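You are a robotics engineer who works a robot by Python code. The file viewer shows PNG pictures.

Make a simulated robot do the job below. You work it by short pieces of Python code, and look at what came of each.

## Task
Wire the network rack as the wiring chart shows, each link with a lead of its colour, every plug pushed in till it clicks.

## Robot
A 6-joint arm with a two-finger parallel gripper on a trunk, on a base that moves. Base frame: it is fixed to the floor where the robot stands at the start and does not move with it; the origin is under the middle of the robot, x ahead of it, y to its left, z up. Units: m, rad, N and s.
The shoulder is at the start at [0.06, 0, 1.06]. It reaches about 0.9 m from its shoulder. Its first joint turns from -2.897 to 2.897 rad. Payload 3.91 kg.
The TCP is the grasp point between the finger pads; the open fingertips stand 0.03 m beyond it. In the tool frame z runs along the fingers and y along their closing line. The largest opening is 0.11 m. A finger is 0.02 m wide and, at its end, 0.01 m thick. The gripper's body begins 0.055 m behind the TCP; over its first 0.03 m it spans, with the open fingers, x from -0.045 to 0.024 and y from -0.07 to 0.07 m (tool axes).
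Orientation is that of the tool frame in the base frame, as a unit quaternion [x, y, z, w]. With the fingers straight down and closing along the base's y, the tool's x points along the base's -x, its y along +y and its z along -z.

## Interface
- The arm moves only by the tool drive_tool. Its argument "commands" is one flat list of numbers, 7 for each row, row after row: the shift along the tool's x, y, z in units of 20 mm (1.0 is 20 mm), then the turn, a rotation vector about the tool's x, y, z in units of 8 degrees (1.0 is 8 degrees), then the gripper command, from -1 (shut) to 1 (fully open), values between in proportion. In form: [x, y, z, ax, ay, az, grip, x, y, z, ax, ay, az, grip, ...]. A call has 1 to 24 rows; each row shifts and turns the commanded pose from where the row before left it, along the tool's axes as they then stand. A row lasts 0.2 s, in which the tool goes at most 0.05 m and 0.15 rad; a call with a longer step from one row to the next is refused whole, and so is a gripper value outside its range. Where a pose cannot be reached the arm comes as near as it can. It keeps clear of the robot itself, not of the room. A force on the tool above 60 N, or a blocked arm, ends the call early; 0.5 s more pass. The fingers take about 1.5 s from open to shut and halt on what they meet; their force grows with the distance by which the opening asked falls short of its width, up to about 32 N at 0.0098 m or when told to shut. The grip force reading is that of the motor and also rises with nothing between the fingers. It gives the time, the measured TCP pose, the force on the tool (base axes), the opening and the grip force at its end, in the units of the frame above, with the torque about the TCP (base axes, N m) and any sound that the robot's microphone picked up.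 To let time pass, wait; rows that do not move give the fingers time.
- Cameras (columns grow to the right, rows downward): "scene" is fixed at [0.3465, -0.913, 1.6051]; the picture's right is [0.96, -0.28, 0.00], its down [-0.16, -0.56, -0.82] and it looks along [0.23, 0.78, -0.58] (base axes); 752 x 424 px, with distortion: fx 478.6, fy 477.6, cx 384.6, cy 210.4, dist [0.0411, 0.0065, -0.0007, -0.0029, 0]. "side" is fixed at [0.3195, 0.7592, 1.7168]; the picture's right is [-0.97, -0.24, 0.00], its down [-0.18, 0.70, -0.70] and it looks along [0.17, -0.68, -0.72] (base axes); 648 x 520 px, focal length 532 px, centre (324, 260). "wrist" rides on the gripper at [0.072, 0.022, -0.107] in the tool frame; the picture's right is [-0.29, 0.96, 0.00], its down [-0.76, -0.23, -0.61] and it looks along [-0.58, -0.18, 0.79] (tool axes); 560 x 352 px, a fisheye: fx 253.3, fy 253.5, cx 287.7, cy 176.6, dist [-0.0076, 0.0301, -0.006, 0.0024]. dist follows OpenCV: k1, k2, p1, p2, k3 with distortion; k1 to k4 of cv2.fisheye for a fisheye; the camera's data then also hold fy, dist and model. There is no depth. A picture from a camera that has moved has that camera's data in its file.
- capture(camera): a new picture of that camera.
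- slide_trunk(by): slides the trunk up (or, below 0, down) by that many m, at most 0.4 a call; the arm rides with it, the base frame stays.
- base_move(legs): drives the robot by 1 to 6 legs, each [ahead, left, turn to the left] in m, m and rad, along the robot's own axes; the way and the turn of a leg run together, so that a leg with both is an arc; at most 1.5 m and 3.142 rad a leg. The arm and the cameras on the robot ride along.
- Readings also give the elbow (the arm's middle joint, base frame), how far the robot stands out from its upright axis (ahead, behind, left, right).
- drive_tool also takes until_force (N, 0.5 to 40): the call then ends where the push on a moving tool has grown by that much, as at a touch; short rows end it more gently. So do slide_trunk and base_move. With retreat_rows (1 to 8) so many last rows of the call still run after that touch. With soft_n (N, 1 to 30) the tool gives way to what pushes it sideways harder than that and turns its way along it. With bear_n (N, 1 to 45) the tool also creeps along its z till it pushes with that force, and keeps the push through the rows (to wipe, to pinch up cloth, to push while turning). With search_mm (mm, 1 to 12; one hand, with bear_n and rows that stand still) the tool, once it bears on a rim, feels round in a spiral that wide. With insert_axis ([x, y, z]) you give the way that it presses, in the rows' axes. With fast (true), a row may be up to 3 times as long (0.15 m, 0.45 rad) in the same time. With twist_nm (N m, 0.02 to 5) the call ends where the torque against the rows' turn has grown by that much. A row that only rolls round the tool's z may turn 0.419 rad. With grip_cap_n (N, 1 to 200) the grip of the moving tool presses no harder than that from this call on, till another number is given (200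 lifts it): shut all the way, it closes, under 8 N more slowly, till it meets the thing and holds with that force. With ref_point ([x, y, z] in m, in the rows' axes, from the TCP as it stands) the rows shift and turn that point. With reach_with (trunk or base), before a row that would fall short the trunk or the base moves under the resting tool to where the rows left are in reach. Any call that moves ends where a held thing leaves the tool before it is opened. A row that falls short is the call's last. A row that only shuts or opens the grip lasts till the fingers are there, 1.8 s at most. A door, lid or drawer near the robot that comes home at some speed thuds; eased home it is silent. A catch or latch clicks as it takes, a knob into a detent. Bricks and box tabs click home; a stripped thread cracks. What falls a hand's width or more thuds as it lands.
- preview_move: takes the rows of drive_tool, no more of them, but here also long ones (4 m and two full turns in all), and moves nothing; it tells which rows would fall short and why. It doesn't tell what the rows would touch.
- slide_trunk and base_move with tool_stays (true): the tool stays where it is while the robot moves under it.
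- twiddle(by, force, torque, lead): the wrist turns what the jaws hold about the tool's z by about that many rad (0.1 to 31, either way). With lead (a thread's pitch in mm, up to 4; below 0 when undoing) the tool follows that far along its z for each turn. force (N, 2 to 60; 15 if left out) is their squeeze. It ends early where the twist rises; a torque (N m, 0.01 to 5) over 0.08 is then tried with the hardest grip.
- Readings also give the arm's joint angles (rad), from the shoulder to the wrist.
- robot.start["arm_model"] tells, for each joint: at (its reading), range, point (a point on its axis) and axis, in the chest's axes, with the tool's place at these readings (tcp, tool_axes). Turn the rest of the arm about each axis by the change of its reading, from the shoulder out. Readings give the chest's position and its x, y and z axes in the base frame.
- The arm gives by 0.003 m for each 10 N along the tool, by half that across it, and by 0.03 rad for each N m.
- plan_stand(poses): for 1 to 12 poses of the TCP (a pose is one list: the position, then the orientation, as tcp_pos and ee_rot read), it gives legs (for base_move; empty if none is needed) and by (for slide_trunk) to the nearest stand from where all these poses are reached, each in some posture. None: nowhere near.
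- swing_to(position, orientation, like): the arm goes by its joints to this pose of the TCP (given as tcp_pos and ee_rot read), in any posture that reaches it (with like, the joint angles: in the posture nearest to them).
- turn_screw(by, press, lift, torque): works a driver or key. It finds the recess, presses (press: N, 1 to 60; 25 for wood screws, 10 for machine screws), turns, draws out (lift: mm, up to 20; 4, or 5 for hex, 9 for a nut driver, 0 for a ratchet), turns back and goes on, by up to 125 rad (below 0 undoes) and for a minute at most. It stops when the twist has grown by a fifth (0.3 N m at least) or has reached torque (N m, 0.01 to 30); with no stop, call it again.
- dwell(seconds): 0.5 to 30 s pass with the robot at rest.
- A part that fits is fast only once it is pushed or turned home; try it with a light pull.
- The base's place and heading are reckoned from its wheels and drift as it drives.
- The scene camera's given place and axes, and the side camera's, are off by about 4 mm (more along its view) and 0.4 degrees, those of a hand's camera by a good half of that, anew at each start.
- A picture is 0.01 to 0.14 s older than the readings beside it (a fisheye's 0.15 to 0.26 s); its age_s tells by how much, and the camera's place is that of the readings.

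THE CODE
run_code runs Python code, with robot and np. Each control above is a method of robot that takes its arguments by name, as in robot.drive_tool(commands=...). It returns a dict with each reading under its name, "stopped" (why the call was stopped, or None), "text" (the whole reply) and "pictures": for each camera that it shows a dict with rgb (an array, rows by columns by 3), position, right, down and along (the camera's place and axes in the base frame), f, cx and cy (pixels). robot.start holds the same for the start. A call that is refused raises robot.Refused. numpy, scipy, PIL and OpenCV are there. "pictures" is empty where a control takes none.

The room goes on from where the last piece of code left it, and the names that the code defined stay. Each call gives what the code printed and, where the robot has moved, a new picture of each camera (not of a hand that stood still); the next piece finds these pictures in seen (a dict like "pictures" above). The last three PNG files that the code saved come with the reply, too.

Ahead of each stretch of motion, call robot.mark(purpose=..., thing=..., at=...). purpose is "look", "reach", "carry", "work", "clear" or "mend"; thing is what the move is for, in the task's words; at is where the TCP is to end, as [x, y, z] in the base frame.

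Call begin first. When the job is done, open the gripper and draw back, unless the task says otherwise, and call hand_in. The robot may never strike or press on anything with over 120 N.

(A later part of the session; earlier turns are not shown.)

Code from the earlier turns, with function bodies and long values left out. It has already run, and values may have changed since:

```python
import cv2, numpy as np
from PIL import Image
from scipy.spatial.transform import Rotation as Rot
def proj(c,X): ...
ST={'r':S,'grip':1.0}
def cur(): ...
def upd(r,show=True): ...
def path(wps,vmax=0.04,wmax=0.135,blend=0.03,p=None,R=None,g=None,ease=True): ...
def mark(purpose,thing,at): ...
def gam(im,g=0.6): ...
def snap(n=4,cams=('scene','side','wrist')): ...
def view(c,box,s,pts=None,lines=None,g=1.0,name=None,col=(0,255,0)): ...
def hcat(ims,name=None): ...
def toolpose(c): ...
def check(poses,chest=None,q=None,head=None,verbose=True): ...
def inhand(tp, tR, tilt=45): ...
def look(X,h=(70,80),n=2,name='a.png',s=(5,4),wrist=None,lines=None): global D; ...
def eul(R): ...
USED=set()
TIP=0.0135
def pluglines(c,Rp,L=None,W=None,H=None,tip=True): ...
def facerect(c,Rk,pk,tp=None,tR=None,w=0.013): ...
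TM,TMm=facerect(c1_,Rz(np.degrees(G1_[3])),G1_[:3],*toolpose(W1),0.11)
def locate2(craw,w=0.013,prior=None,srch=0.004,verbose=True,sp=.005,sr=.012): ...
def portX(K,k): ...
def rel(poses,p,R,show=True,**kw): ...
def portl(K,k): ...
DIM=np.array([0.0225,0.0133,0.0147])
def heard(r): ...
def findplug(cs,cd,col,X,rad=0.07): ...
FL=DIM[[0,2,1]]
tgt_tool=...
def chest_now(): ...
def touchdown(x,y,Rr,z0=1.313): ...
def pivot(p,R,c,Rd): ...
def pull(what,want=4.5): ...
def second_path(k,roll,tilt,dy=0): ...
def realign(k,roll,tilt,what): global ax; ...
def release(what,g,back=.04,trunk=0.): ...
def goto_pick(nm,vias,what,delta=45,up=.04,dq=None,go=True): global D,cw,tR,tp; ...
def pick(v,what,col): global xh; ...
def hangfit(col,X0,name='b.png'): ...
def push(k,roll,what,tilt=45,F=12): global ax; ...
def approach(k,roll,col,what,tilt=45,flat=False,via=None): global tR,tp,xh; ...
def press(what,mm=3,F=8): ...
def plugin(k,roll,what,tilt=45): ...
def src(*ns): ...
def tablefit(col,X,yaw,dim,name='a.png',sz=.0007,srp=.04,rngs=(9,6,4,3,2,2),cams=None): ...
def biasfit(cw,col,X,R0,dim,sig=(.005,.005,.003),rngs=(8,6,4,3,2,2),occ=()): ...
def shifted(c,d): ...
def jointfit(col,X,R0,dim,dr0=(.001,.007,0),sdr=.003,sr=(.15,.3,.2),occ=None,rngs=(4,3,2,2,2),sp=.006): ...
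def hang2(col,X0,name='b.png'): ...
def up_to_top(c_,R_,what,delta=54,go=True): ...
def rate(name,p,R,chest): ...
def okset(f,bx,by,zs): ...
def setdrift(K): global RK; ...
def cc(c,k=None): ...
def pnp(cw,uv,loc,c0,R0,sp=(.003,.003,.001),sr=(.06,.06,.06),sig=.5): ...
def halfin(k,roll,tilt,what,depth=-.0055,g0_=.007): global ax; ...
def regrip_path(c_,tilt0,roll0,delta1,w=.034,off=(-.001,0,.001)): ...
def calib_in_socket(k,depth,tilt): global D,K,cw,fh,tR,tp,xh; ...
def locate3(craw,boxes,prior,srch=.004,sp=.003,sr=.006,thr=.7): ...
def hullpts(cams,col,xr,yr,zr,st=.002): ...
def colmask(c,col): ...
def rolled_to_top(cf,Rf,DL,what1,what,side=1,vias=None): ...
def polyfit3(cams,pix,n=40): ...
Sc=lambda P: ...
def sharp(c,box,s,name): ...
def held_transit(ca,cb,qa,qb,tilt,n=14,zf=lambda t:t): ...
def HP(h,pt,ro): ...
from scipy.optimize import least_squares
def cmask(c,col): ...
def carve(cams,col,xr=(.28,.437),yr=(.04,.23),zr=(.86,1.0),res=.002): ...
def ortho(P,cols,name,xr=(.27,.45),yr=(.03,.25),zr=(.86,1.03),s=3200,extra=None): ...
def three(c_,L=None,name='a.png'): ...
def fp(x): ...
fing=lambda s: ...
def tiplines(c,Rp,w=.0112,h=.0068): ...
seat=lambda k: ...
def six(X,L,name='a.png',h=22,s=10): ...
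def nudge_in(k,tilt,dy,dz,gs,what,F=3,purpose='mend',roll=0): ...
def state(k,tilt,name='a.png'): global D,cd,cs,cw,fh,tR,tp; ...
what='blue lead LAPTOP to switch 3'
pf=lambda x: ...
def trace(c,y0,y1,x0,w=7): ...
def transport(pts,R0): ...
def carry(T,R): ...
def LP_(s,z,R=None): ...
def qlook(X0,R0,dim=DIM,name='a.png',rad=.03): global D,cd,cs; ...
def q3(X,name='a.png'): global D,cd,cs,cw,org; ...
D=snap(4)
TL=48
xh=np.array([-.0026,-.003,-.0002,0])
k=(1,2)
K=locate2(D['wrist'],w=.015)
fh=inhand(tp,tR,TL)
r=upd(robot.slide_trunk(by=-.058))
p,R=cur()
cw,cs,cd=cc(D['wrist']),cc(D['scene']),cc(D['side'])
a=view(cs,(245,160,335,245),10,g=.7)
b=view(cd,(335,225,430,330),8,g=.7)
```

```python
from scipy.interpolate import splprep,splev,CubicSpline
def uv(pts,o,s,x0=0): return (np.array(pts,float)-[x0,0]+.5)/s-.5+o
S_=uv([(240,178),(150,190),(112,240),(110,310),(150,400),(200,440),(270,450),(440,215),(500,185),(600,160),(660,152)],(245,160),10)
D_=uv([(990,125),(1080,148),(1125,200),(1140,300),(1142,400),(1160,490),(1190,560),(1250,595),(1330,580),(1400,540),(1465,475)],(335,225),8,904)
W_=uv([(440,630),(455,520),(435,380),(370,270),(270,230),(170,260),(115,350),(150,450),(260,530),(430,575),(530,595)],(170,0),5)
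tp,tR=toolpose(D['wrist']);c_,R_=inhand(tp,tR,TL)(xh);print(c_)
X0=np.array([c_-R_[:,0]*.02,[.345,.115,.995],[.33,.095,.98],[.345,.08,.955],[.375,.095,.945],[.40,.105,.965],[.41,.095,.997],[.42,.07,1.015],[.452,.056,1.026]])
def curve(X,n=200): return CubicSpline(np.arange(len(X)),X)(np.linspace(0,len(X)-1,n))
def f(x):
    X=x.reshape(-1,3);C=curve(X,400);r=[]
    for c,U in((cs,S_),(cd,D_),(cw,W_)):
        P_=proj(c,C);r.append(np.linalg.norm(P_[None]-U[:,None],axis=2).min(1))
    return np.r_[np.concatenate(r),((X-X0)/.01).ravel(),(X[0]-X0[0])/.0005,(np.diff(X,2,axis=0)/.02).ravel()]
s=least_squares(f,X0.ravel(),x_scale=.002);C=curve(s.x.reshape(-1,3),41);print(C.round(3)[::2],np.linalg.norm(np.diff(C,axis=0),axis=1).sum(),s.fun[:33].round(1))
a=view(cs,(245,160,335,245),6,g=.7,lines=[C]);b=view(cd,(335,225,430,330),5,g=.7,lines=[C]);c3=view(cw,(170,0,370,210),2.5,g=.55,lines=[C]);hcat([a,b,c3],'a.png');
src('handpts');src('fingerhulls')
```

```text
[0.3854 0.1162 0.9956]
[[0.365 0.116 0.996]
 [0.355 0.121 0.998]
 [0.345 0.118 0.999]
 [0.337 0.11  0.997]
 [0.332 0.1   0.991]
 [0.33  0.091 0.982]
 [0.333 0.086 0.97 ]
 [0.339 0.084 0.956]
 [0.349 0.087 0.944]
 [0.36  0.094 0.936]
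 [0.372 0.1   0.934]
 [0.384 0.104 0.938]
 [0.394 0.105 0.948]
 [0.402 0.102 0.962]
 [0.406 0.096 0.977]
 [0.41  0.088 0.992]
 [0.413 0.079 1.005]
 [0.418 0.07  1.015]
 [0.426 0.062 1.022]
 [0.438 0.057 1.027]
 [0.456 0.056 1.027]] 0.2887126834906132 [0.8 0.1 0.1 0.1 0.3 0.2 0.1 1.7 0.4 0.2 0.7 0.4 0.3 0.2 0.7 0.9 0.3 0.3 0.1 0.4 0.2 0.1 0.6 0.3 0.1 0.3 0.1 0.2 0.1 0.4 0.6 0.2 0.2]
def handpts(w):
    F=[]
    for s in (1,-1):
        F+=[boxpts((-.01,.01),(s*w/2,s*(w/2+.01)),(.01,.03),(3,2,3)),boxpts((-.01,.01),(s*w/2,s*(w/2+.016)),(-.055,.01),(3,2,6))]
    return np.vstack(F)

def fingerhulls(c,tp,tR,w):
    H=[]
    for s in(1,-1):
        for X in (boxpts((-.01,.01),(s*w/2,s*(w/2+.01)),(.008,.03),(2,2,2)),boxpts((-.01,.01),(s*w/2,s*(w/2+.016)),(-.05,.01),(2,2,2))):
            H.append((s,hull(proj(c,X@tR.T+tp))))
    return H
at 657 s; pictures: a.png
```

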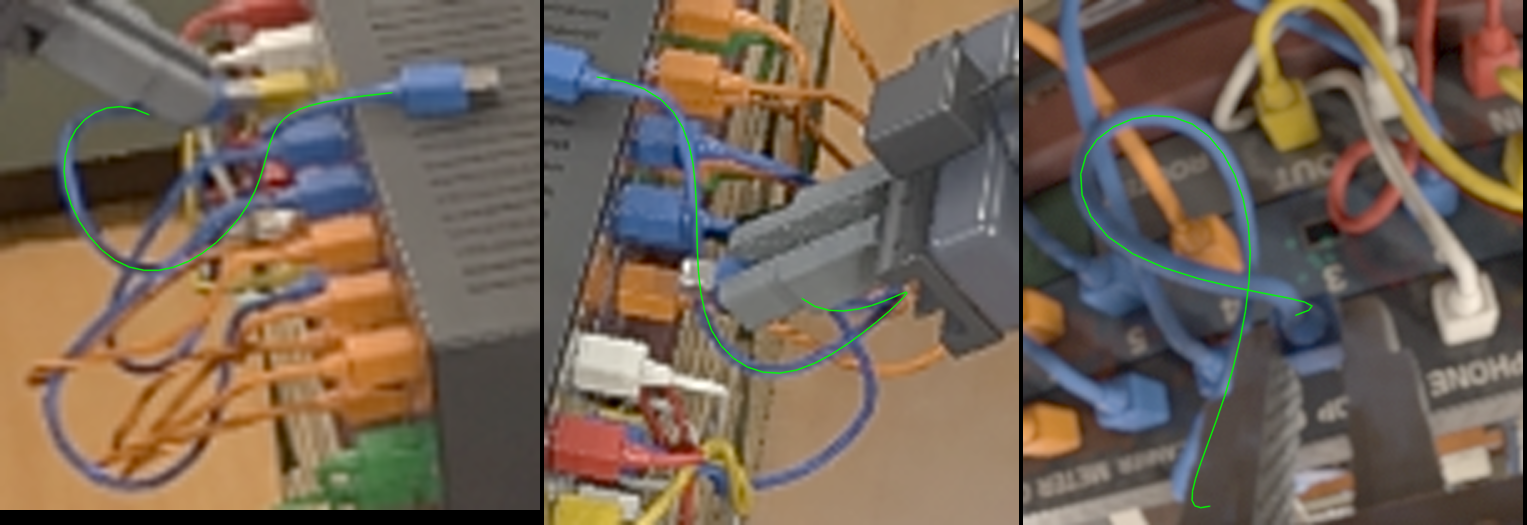

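```python
print(tp,cur()[0],eul(K[0].T@R_),portX(K,k),eul(K[0]))
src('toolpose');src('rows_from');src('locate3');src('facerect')
Ka=locate2(D['wrist'],w=.015,prior=K);print(portX(Ka,k),eul(Ka[0]))
```

```text
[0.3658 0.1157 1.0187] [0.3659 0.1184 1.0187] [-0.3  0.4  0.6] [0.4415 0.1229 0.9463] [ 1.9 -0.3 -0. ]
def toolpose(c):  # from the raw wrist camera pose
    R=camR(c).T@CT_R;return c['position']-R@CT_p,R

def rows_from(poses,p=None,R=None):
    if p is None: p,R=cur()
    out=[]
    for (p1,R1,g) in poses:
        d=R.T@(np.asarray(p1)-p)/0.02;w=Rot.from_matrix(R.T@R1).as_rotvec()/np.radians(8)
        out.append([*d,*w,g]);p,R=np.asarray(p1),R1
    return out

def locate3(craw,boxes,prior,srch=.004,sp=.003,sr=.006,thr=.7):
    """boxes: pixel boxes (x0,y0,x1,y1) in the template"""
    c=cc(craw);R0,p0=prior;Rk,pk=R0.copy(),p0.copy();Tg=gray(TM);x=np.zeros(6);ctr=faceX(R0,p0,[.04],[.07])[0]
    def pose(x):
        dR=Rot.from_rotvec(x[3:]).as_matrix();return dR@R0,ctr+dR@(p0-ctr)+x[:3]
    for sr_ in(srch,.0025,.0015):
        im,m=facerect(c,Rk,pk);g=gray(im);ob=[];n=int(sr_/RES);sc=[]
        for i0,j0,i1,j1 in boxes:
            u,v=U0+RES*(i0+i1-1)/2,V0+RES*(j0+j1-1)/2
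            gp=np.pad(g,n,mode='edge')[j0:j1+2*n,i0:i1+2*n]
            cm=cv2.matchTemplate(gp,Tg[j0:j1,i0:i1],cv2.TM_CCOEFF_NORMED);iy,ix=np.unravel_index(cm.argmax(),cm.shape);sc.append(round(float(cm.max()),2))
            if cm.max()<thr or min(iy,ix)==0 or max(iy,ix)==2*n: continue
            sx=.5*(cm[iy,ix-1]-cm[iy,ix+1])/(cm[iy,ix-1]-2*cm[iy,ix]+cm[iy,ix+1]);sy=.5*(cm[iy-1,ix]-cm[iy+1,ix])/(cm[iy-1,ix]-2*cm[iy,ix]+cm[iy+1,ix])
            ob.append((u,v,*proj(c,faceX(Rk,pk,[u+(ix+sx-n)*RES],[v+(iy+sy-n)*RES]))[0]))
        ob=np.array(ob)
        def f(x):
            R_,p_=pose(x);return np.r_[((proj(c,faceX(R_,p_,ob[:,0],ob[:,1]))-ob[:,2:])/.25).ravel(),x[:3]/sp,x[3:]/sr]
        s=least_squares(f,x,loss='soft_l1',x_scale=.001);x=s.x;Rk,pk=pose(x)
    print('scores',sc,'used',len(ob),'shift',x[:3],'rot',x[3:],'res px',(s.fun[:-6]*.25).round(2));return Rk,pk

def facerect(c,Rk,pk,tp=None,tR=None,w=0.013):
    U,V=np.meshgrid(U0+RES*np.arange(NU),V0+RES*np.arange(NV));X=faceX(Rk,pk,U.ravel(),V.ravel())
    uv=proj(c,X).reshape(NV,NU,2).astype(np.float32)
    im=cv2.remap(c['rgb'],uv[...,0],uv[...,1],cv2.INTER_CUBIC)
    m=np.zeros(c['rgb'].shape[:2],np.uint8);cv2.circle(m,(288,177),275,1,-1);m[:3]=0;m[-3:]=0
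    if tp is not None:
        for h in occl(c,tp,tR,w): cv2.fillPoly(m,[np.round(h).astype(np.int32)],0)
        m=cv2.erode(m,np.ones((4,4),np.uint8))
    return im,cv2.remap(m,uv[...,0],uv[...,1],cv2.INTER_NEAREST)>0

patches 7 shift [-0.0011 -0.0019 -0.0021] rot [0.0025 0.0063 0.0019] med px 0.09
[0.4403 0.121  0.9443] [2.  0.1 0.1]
at 657 s; pictures: none, as the robot has not moved
```

```python
mark('carry',what,cur()[0]+[0,.005,-.049])
ps=path([(tp+[0.0,.005,-.004],tR,-1)],vmax=.012,p=tp,R=tR)
r=rel(ps,tp,tR)
r=upd(robot.slide_trunk(by=-0.045))
D=snap(3);cw,cs,cd=cc(D['wrist']),cc(D['scene']),cc(D['side']);tp,tR=toolpose(D['wrist']);c_,R_=inhand(tp,tR,TL)(xh);print(tp,c_)
a=view(cs,(245,160,345,255),8,g=.7);b=view(cd,(325,215,430,330),7,g=.7);hcat([a,b],'a.png')
view(cw,(170,0,400,210),5,g=.55,name='b.png');
```

```text
t 657.6 p [0.3654 0.125  1.015 ] F [-0.1, 0.6, -0.2] w 0.015 gf 32.4 q [-0.822, 0.042, 0.0, 2.485, -1.637, 0.562, 2.267] | stop: None ["joints allow a turn about the tool's z of: [0.698, -5.236]"]
t 658.7 p [0.3652 0.125  0.971 ] F [0.7, -0.1, 0.2] w 0.015 gf 32.1 q [-0.82, 0.038, 0.0, 2.485, -1.634, 0.56, 2.26] | stop: None []
[0.3658 0.124  0.9701] [0.3855 0.1245 0.947 ]
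at 659 s; pictures: scene, wrist, side, a.png, b.png
```

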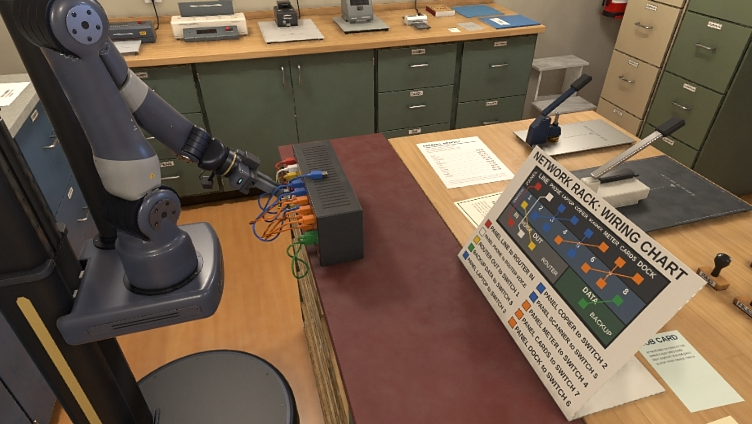

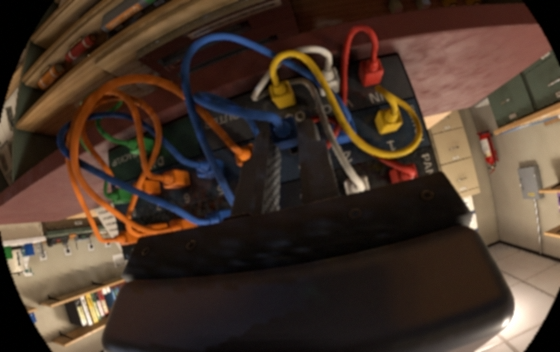

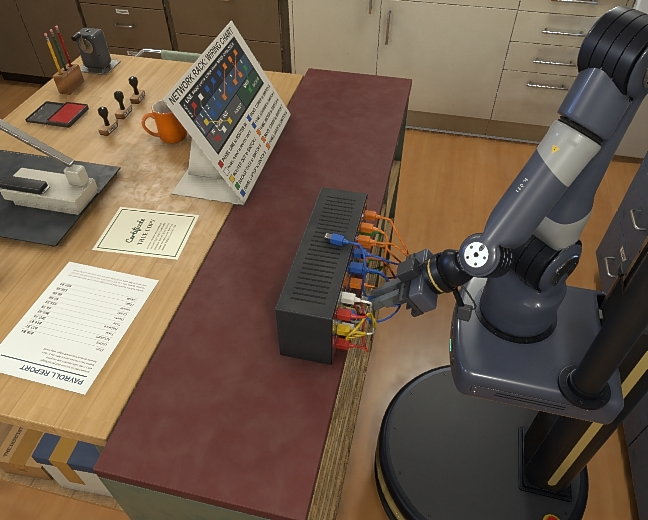

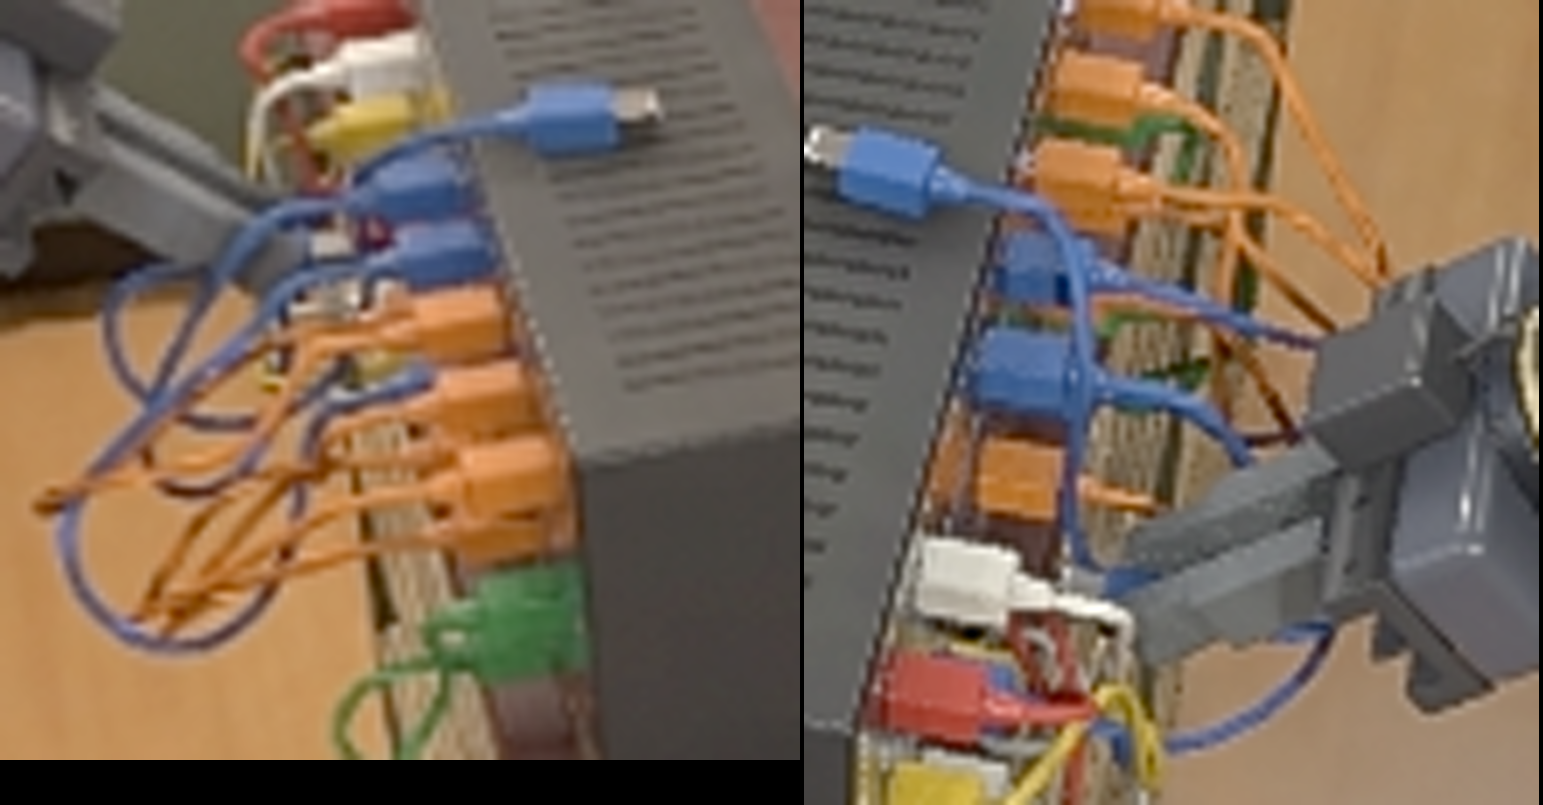

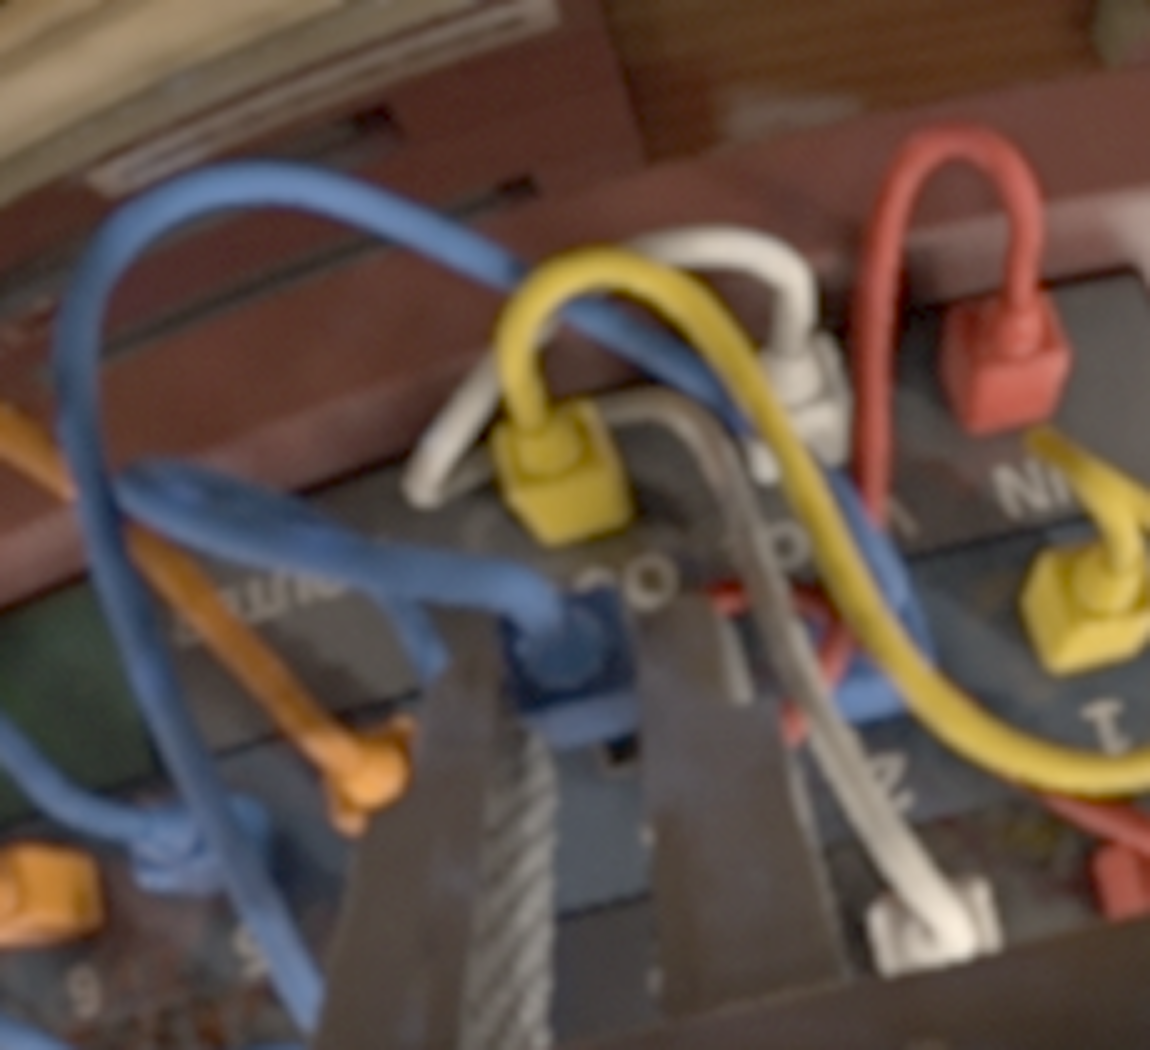

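```python
Ka=locate3(D['wrist'],[(100,366,172,420),(578,440,680,495),(680,440,772,495),(118,198,158,244),(8,270,46,350),(388,366,442,420)],K,thr=.6);print(portX(Ka,k),eul(Ka[0]))
try:
    Kb=locate2(D['wrist'],w=.015,prior=K);print(portX(Kb,k),eul(Kb[0]))
except Exception as e:print(e)
im,m=facerect(cw,*Ka);Image.fromarray(np.vstack([gam(im,.6),gam(TM,.6)])).save('b.png')
a=view(cs,(255,175,310,225),16,g=.7);b=view(cd,(345,255,400,320),13,g=.7);hcat([a,b],'a.png');print(a.shape)
```

```text
scores [0.76, 0.5, 0.54, 0.93, 0.7, 0.71] used 3 shift [ 0.0012  0.0018 -0.0017] rot [ 0.0011 -0.     -0.0008] res px [ 0.16 -0.01 -0.07 -0.07 -0.07  0.09]
[0.4427 0.1246 0.9445] [ 1.8 -0.3  0.1]
patches 3 shift [ 0.0042 -0.001  -0.0002] rot [ 0.0149  0.0266 -0.013 ] med px 0.07
[0.4465 0.1219 0.9469] [1.1 1.2 0.9]
(800, 880, 3)
at 659 s; pictures: b.png, a.png
```

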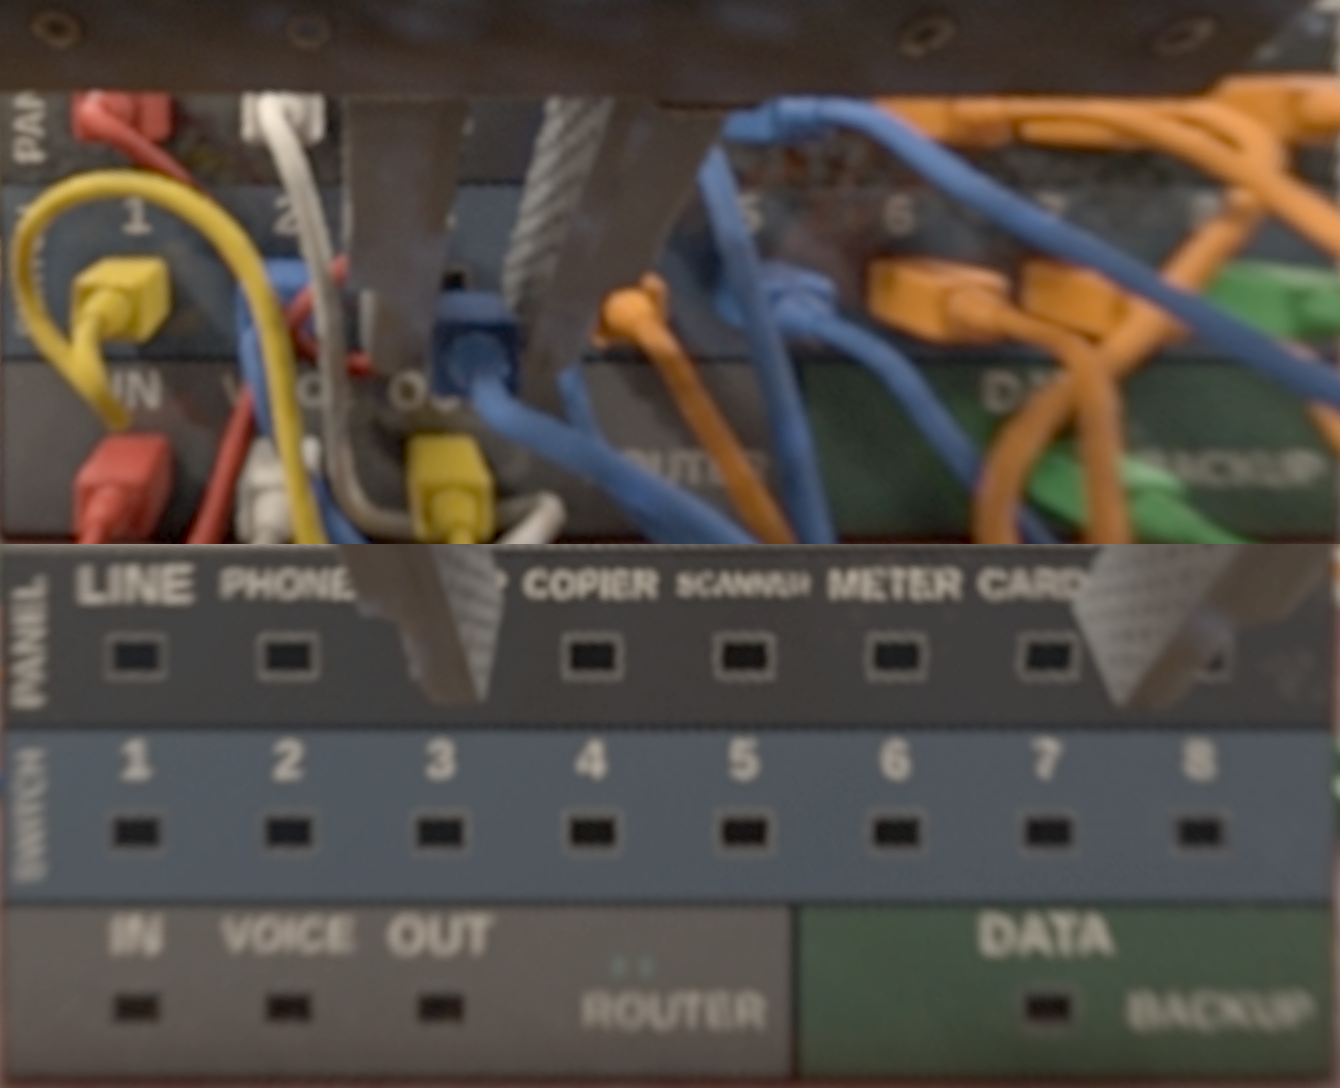

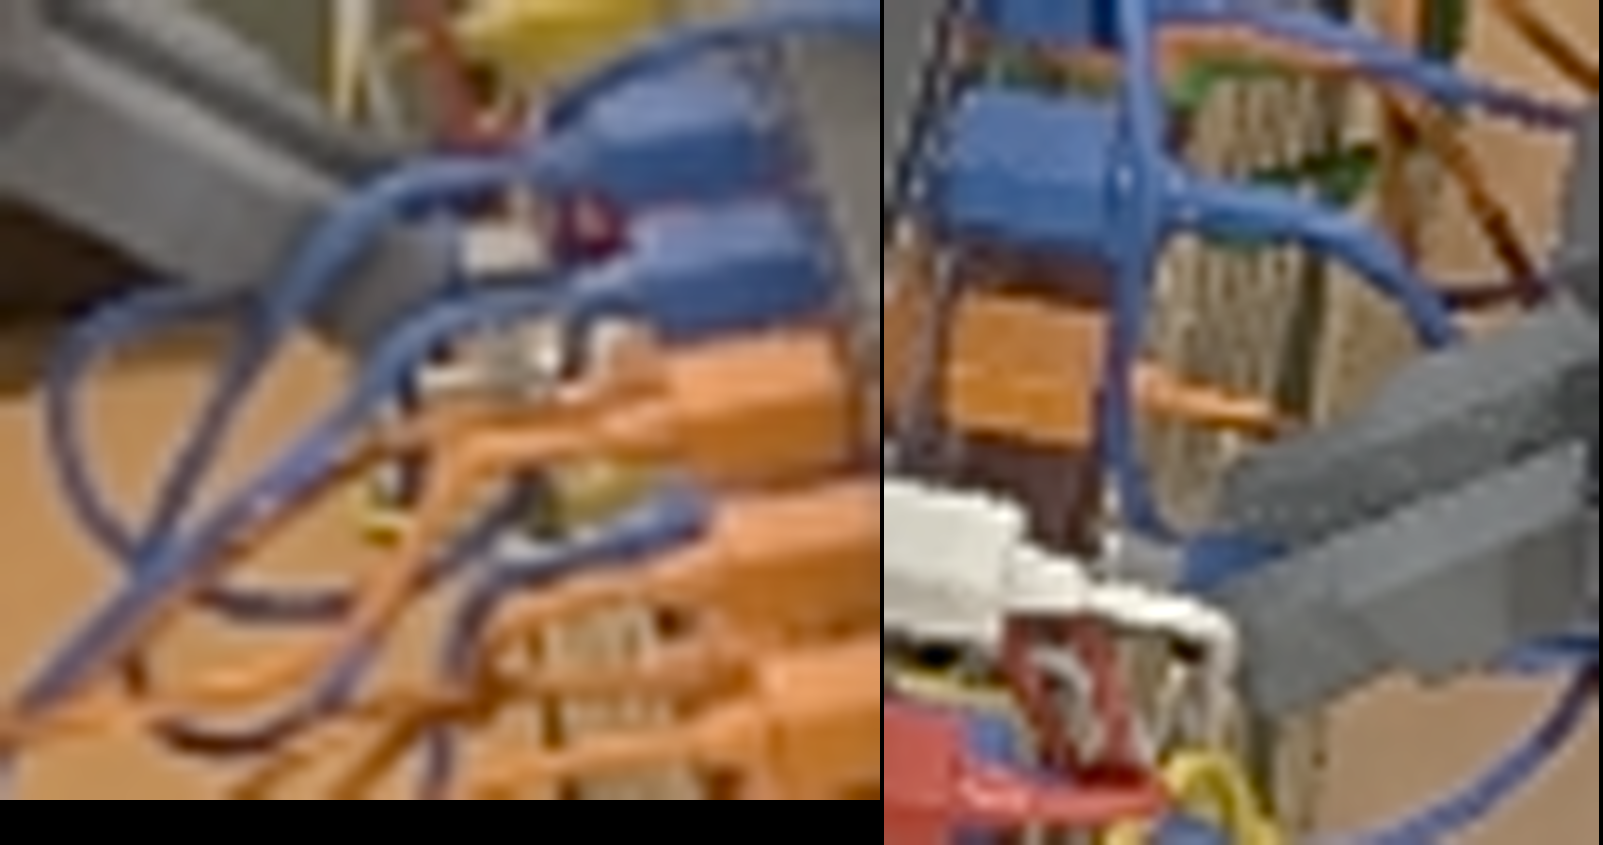

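```python
S_=uv([(240,300),(100,330),(58,420),(130,560),(250,610),(340,605),(572,340),(560,120),(640,60),(740,25)],(255,175),16)
D_=uv([(1135,20),(1135,150),(1125,300),(1118,420),(1135,510),(1170,550)],(345,255),13,884)
W_=uv([(435,660),(400,605),(200,490),(130,485),(260,560),(430,580),(530,595)],(170,0),5)
X0=np.array([c_-R_[:,0]*.02,[.345,.12,.95],[.33,.095,.94],[.35,.08,.925],[.385,.095,.925],[.41,.105,.955],[.412,.092,.995],[.42,.07,1.015],[.452,.056,1.026]])
s=least_squares(f,X0.ravel(),x_scale=.002);C=curve(s.x.reshape(-1,3),41);print(C.round(3)[::2],np.linalg.norm(np.diff(C,axis=0),axis=1).sum(),s.fun[:23].round(1))
HL=[np.array([[sx*.01,sy,z] for sx,z in((1,-.05),(1,.03),(-1,.03),(-1,-.05))])@tR.T+tp for sy in(-.0175,-.0075,.0075,.0175)];print([h.round(3) for h in HL])
a=view(cs,(245,160,335,245),6,g=.7,lines=[C]+HL);b=view(cd,(335,225,430,330),5,g=.7,lines=[C]+HL);c3=view(cw,(170,0,370,210),2.5,g=.55,lines=[C]+HL);hcat([a,b,c3],'a.png');
```

```text
[[0.365 0.124 0.947]
 [0.352 0.125 0.946]
 [0.341 0.121 0.948]
 [0.335 0.114 0.95 ]
 [0.332 0.105 0.95 ]
 [0.332 0.098 0.944]
 [0.336 0.093 0.933]
 [0.343 0.09  0.921]
 [0.355 0.087 0.916]
 [0.37  0.087 0.918]
 [0.385 0.089 0.923]
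 [0.396 0.096 0.928]
 [0.404 0.103 0.936]
 [0.408 0.105 0.951]
 [0.41  0.1   0.971]
 [0.411 0.092 0.99 ]
 [0.413 0.083 1.003]
 [0.417 0.074 1.012]
 [0.423 0.066 1.018]
 [0.433 0.06  1.024]
 [0.448 0.056 1.031]] 0.2817525255281121 [0.8 0.6 0.1 0.3 0.3 0.4 0.5 0.6 0.2 0.2 0.3 0.3 0.2 0.1 0.5 0.2 0.4 1.6 0.6 0.2 0.6 1.9 0.6]
[array([[0.322, 0.105, 0.996],
       [0.382, 0.107, 0.942],
       [0.395, 0.107, 0.957],
       [0.336, 0.105, 1.011]]), array([[0.322, 0.115, 0.996],
       [0.382, 0.117, 0.942],
       [0.395, 0.117, 0.957],
       [0.336, 0.115, 1.011]]), array([[0.322, 0.13 , 0.996],
       [0.381, 0.132, 0.943],
       [0.395, 0.132, 0.957],
       [0.335, 0.13 , 1.011]]), array([[0.322, 0.14 , 0.996],
       [0.381, 0.142, 0.943],
       [0.394, 0.142, 0.958],
       [0.335, 0.14 , 1.011]])]
at 659 s; pictures: a.png
```

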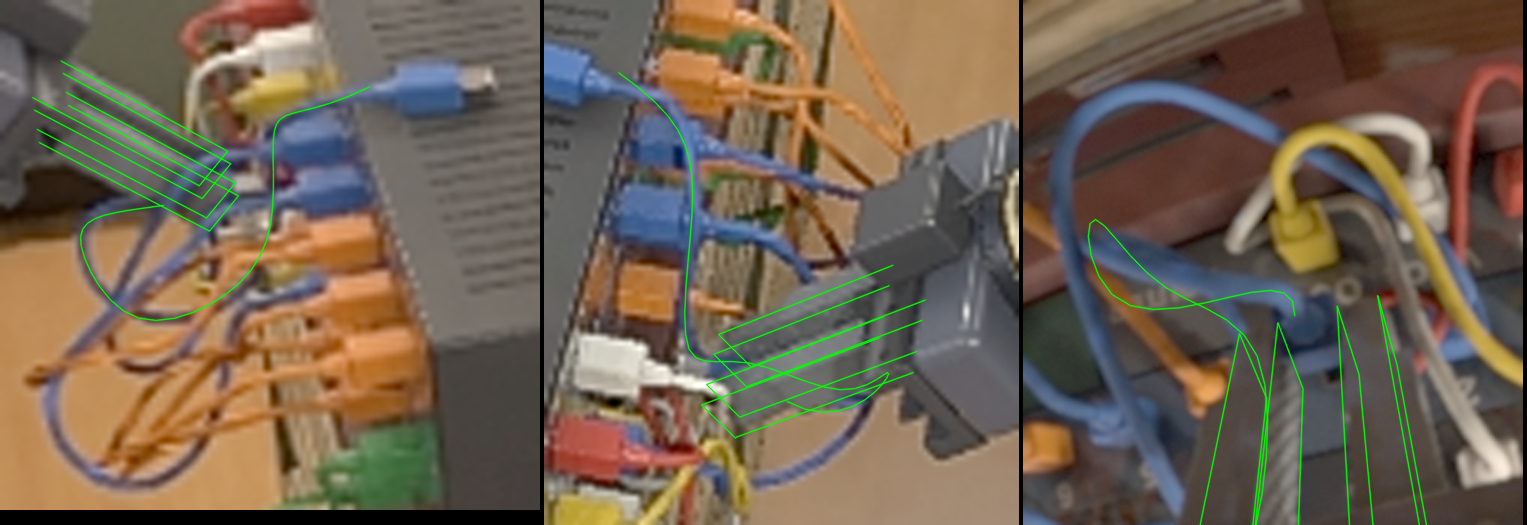

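```python
K=Ka;pt,Rt=tgt_tool(K,k,.007,0,xh,TL);print(pt-tp,np.degrees(Rot.from_matrix(tR.T@Rt).as_rotvec()))
ps=path([(pt,Rt,-1)],vmax=.008,p=tp,R=tR);o=check(ps)
mark('carry',what,pt)
r=rel(ps+[ps[-1]],tp,tR)
state(k,TL,'b.png')
a=view(cs,(255,165,335,225),10,g=.7);b=view(cd,(335,235,405,320),8,g=.7);c3=view(cw,(200,40,380,200),4,g=.55);hcat([b,c3],'a.png');
```

```text
[ 0.0253 -0.001  -0.0023] [ 0.136  -0.3341 -0.5158]
{'n': 5, 'err': np.float64(0.0), 'elbx': np.float64(0.052), 'step': array([0.03, 0.02, 0.01, 0.04, 0.01, 0.02]), 'marg': array([2.06, 1.52, 0.17, 1.08, 1.45, 0.68]), 'q': array([-0.71,  0.11,  2.44, -1.79,  0.51,  2.33]), 'minq5': np.float64(0.42), 'clr': {('rack', 'fing'): (0.02, 4)}}
t 660.0 p [0.3912 0.1225 0.9681] F [-0.6, 1.2, 0.3] w 0.015 gf 32.4 q [-0.716, 0.108, 0.0, 2.44, -1.772, 0.515, 2.313] | stop: None ["joints allow a turn about the tool's z of: [0.698, -5.236]"]
tip-port [-0.0072 -0.0013 -0.001 ] [-0.2  0.2 -0.1]
at 660 s; pictures: scene, wrist, side, b.png, a.png
```

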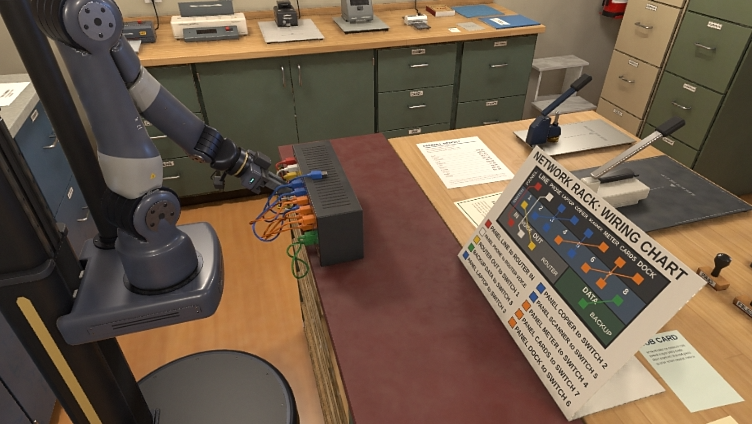

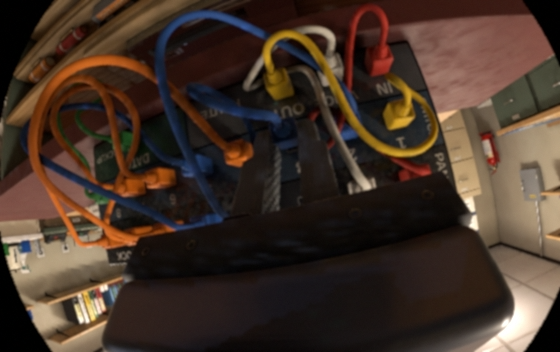

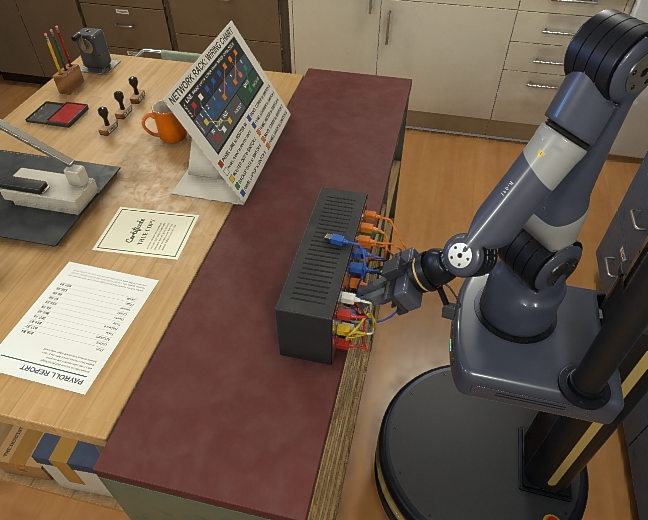

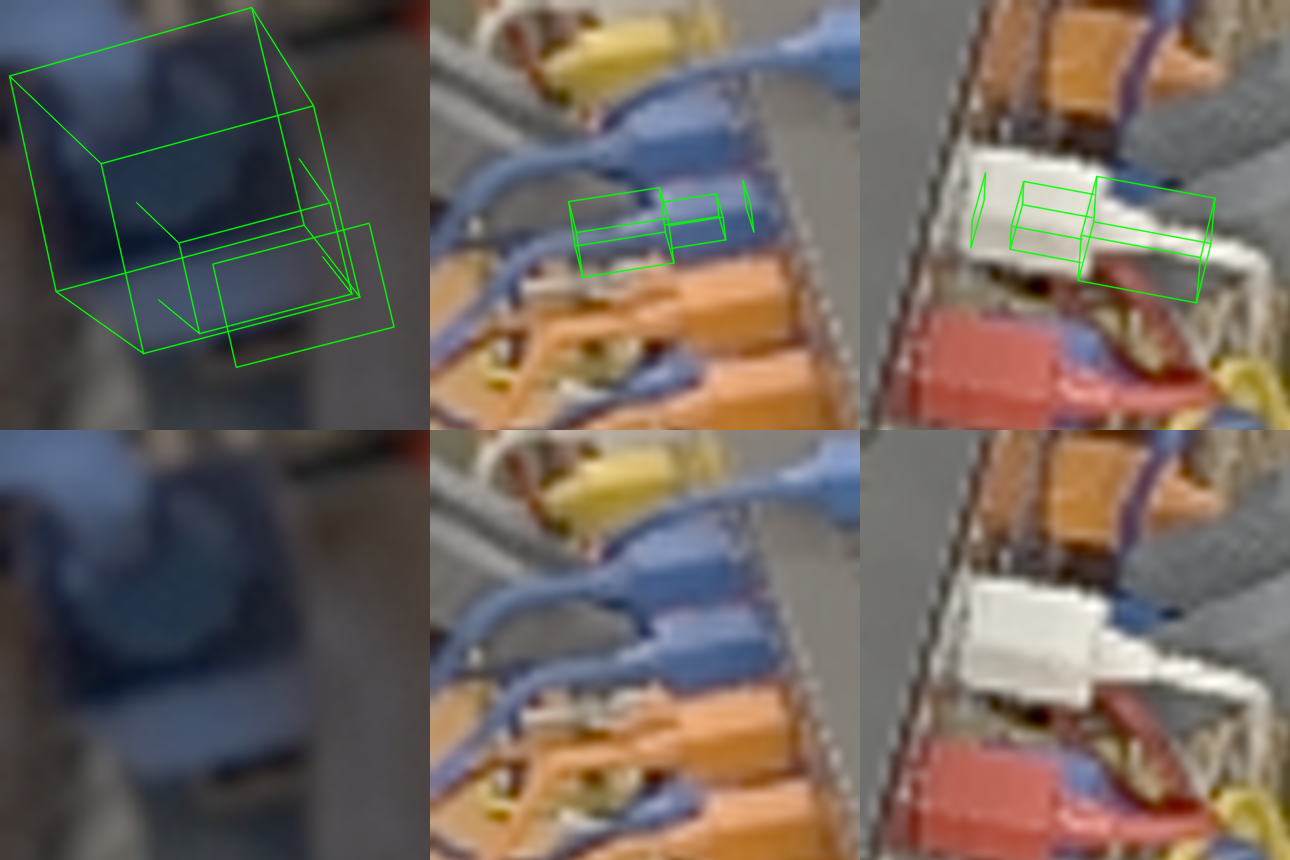

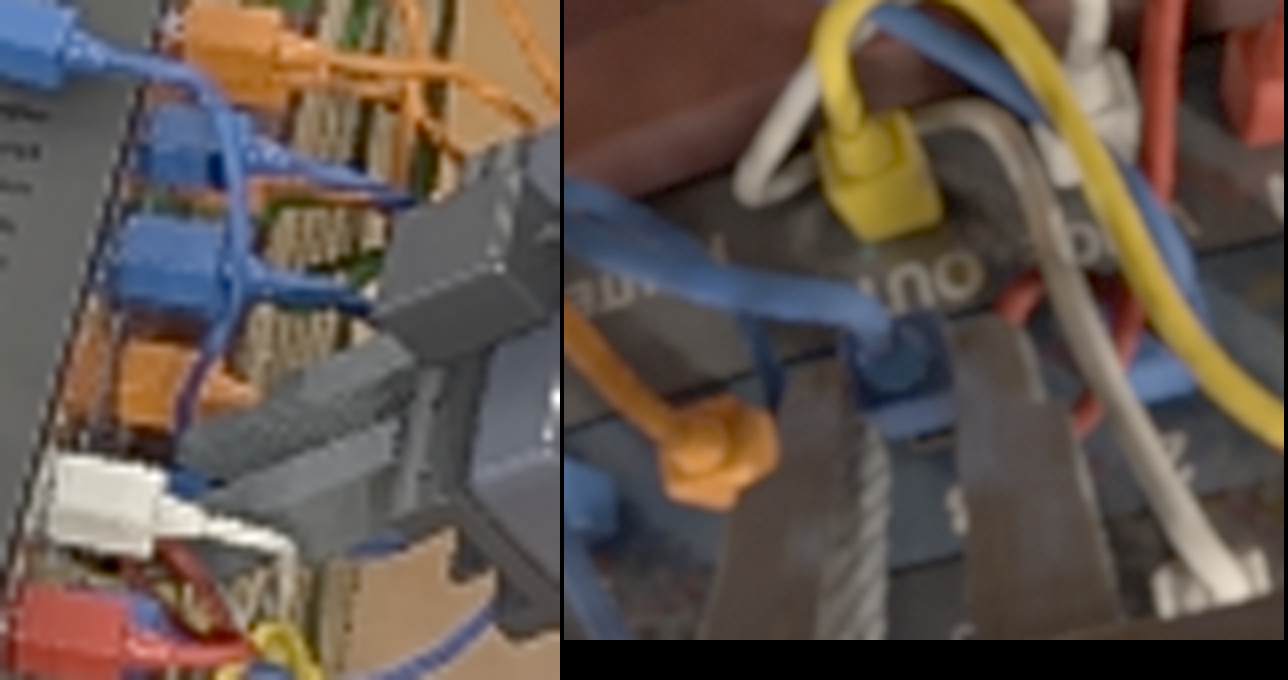

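```python
Ka=locate3(D['wrist'],[(100,366,172,420),(578,440,680,495),(680,440,772,495),(118,198,158,244),(8,270,46,350),(388,366,442,420),(388,366,470,410),(268,198,308,244),(976,366,1110,412)],K,thr=.7);print(portX(Ka,k),eul(Ka[0]))
im,m=facerect(cw,*Ka);Image.fromarray(np.vstack([gam(im,.6),gam(TM,.6)])).save('b.png')
c_,R_=fh(xh);print('tip-port',Ka[0].T@(c_+R_[:,0]*(TIP+DIM[0]/2)-portX(Ka,k)))
u=proj(cw,c_)[0];L=pluglines(c_,R_,*FL,tip=False)+[portl(Ka,k)]
hcat([view(cw,(u[0]-30,u[1]-30,u[0]+35,u[1]+35),11,g=.45,lines=L),view(cw,(u[0]-30,u[1]-30,u[0]+35,u[1]+35),11,g=.45)],'a.png');
```

```text
scores [0.83, 0.47, 0.5, 0.84, 0.55, 0.85, 0.79, 0.67, 0.74] used 5 shift [-0.0004 -0.0012 -0.001 ] rot [ 0.     -0.     -0.0013] res px [-0.14  0.22  0.11  0.16  0.04 -0.3  -0.08 -0.39  0.08  0.16]
[0.4423 0.1234 0.9434] [ 1.7 -0.3  0.1]
tip-port [-0.0067 -0.0001  0.    ]
at 660 s; pictures: b.png, a.png
```

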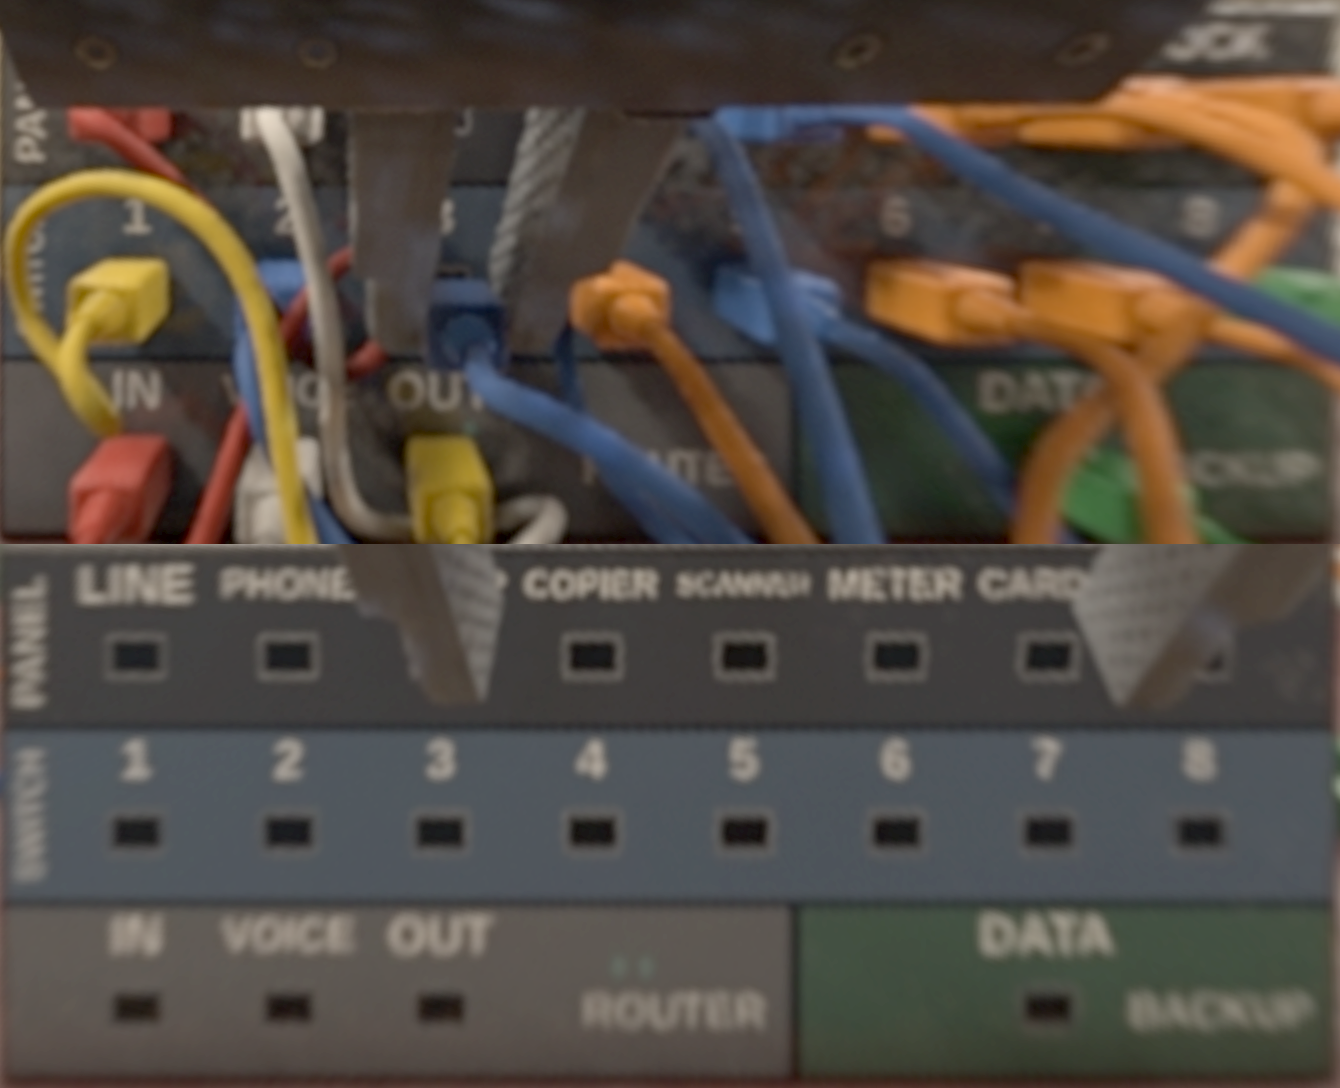

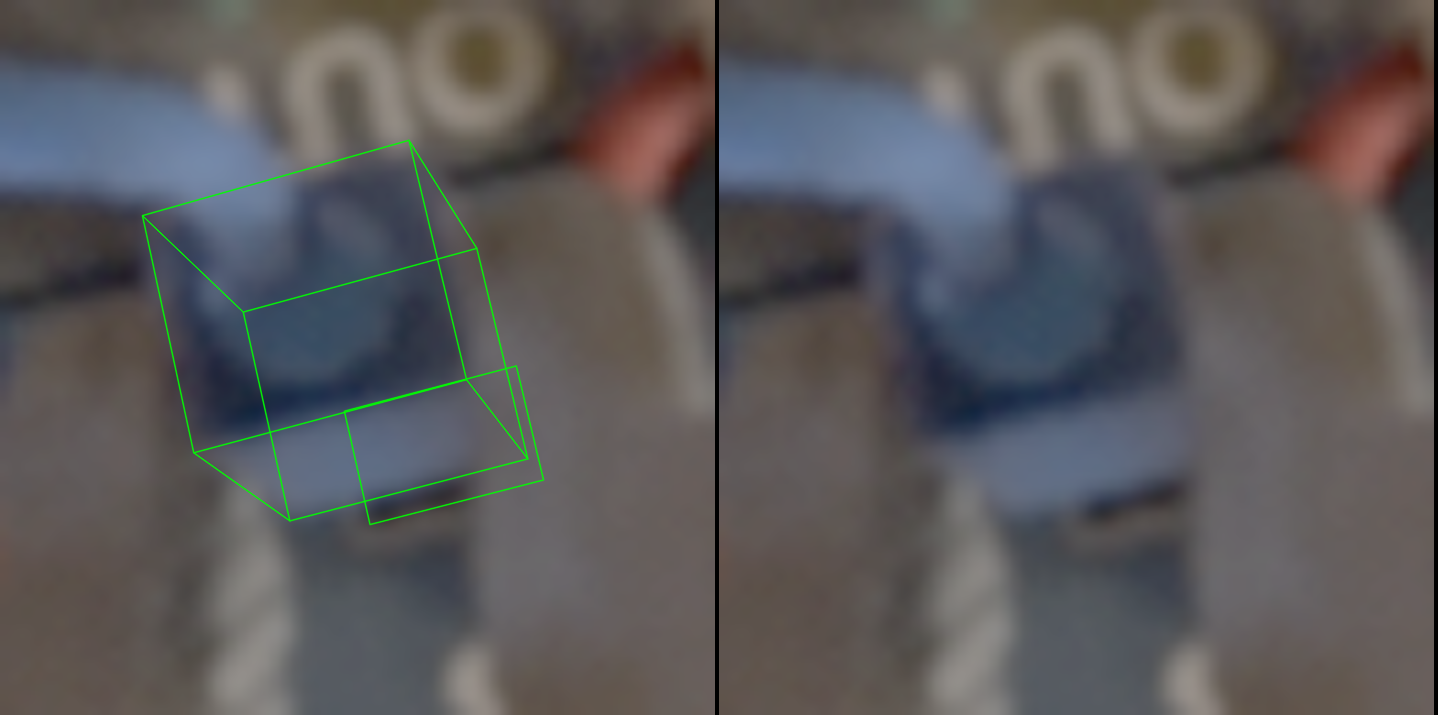

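```python
K=Ka
r,sh=push(k,0,what,TL)
if heard(r):
    fpl=pull(what)
    if fpl>2: USED.add(k);print('HELD')
state(k,TL,'b.png')
b=view(cd,(335,235,405,320),8,g=.7);c3=view(cw,(200,40,380,200),4,g=.55);hcat([b,c3],'a.png');
```

```text
t 662.5 p [0.4092 0.1241 0.9682] F [-3.8, -0.8, 0.1] w 0.015 gf 31.9 q [-0.649, 0.138, 0.0, 2.405, -1.847, 0.469, 2.33] | stop: stopped in row 9: the force on the tool changed by as much as was asked; the commanded pose now lies on the row's line, as far along as the tool got ["joints allow a turn about the tool's z of: [0.698, -5.236]", 'heard: snap', "stopped in row 9: the force on the tool changed by as much as was asked; the commanded pose now lies on the row's line, as far along as the tool got"]
short of home 0.002 [0.0, 0.01, 0.06]
pull 0.0035 F [ 3.73 -0.8  -3.25] moved [-0.0004  0.0001  0.    ] [] None
HELD
tip-port [0.0098 0.001  0.001 ] [0.1 0.1 0.1]
at 663 s; pictures: scene, wrist, side, b.png, a.png
```

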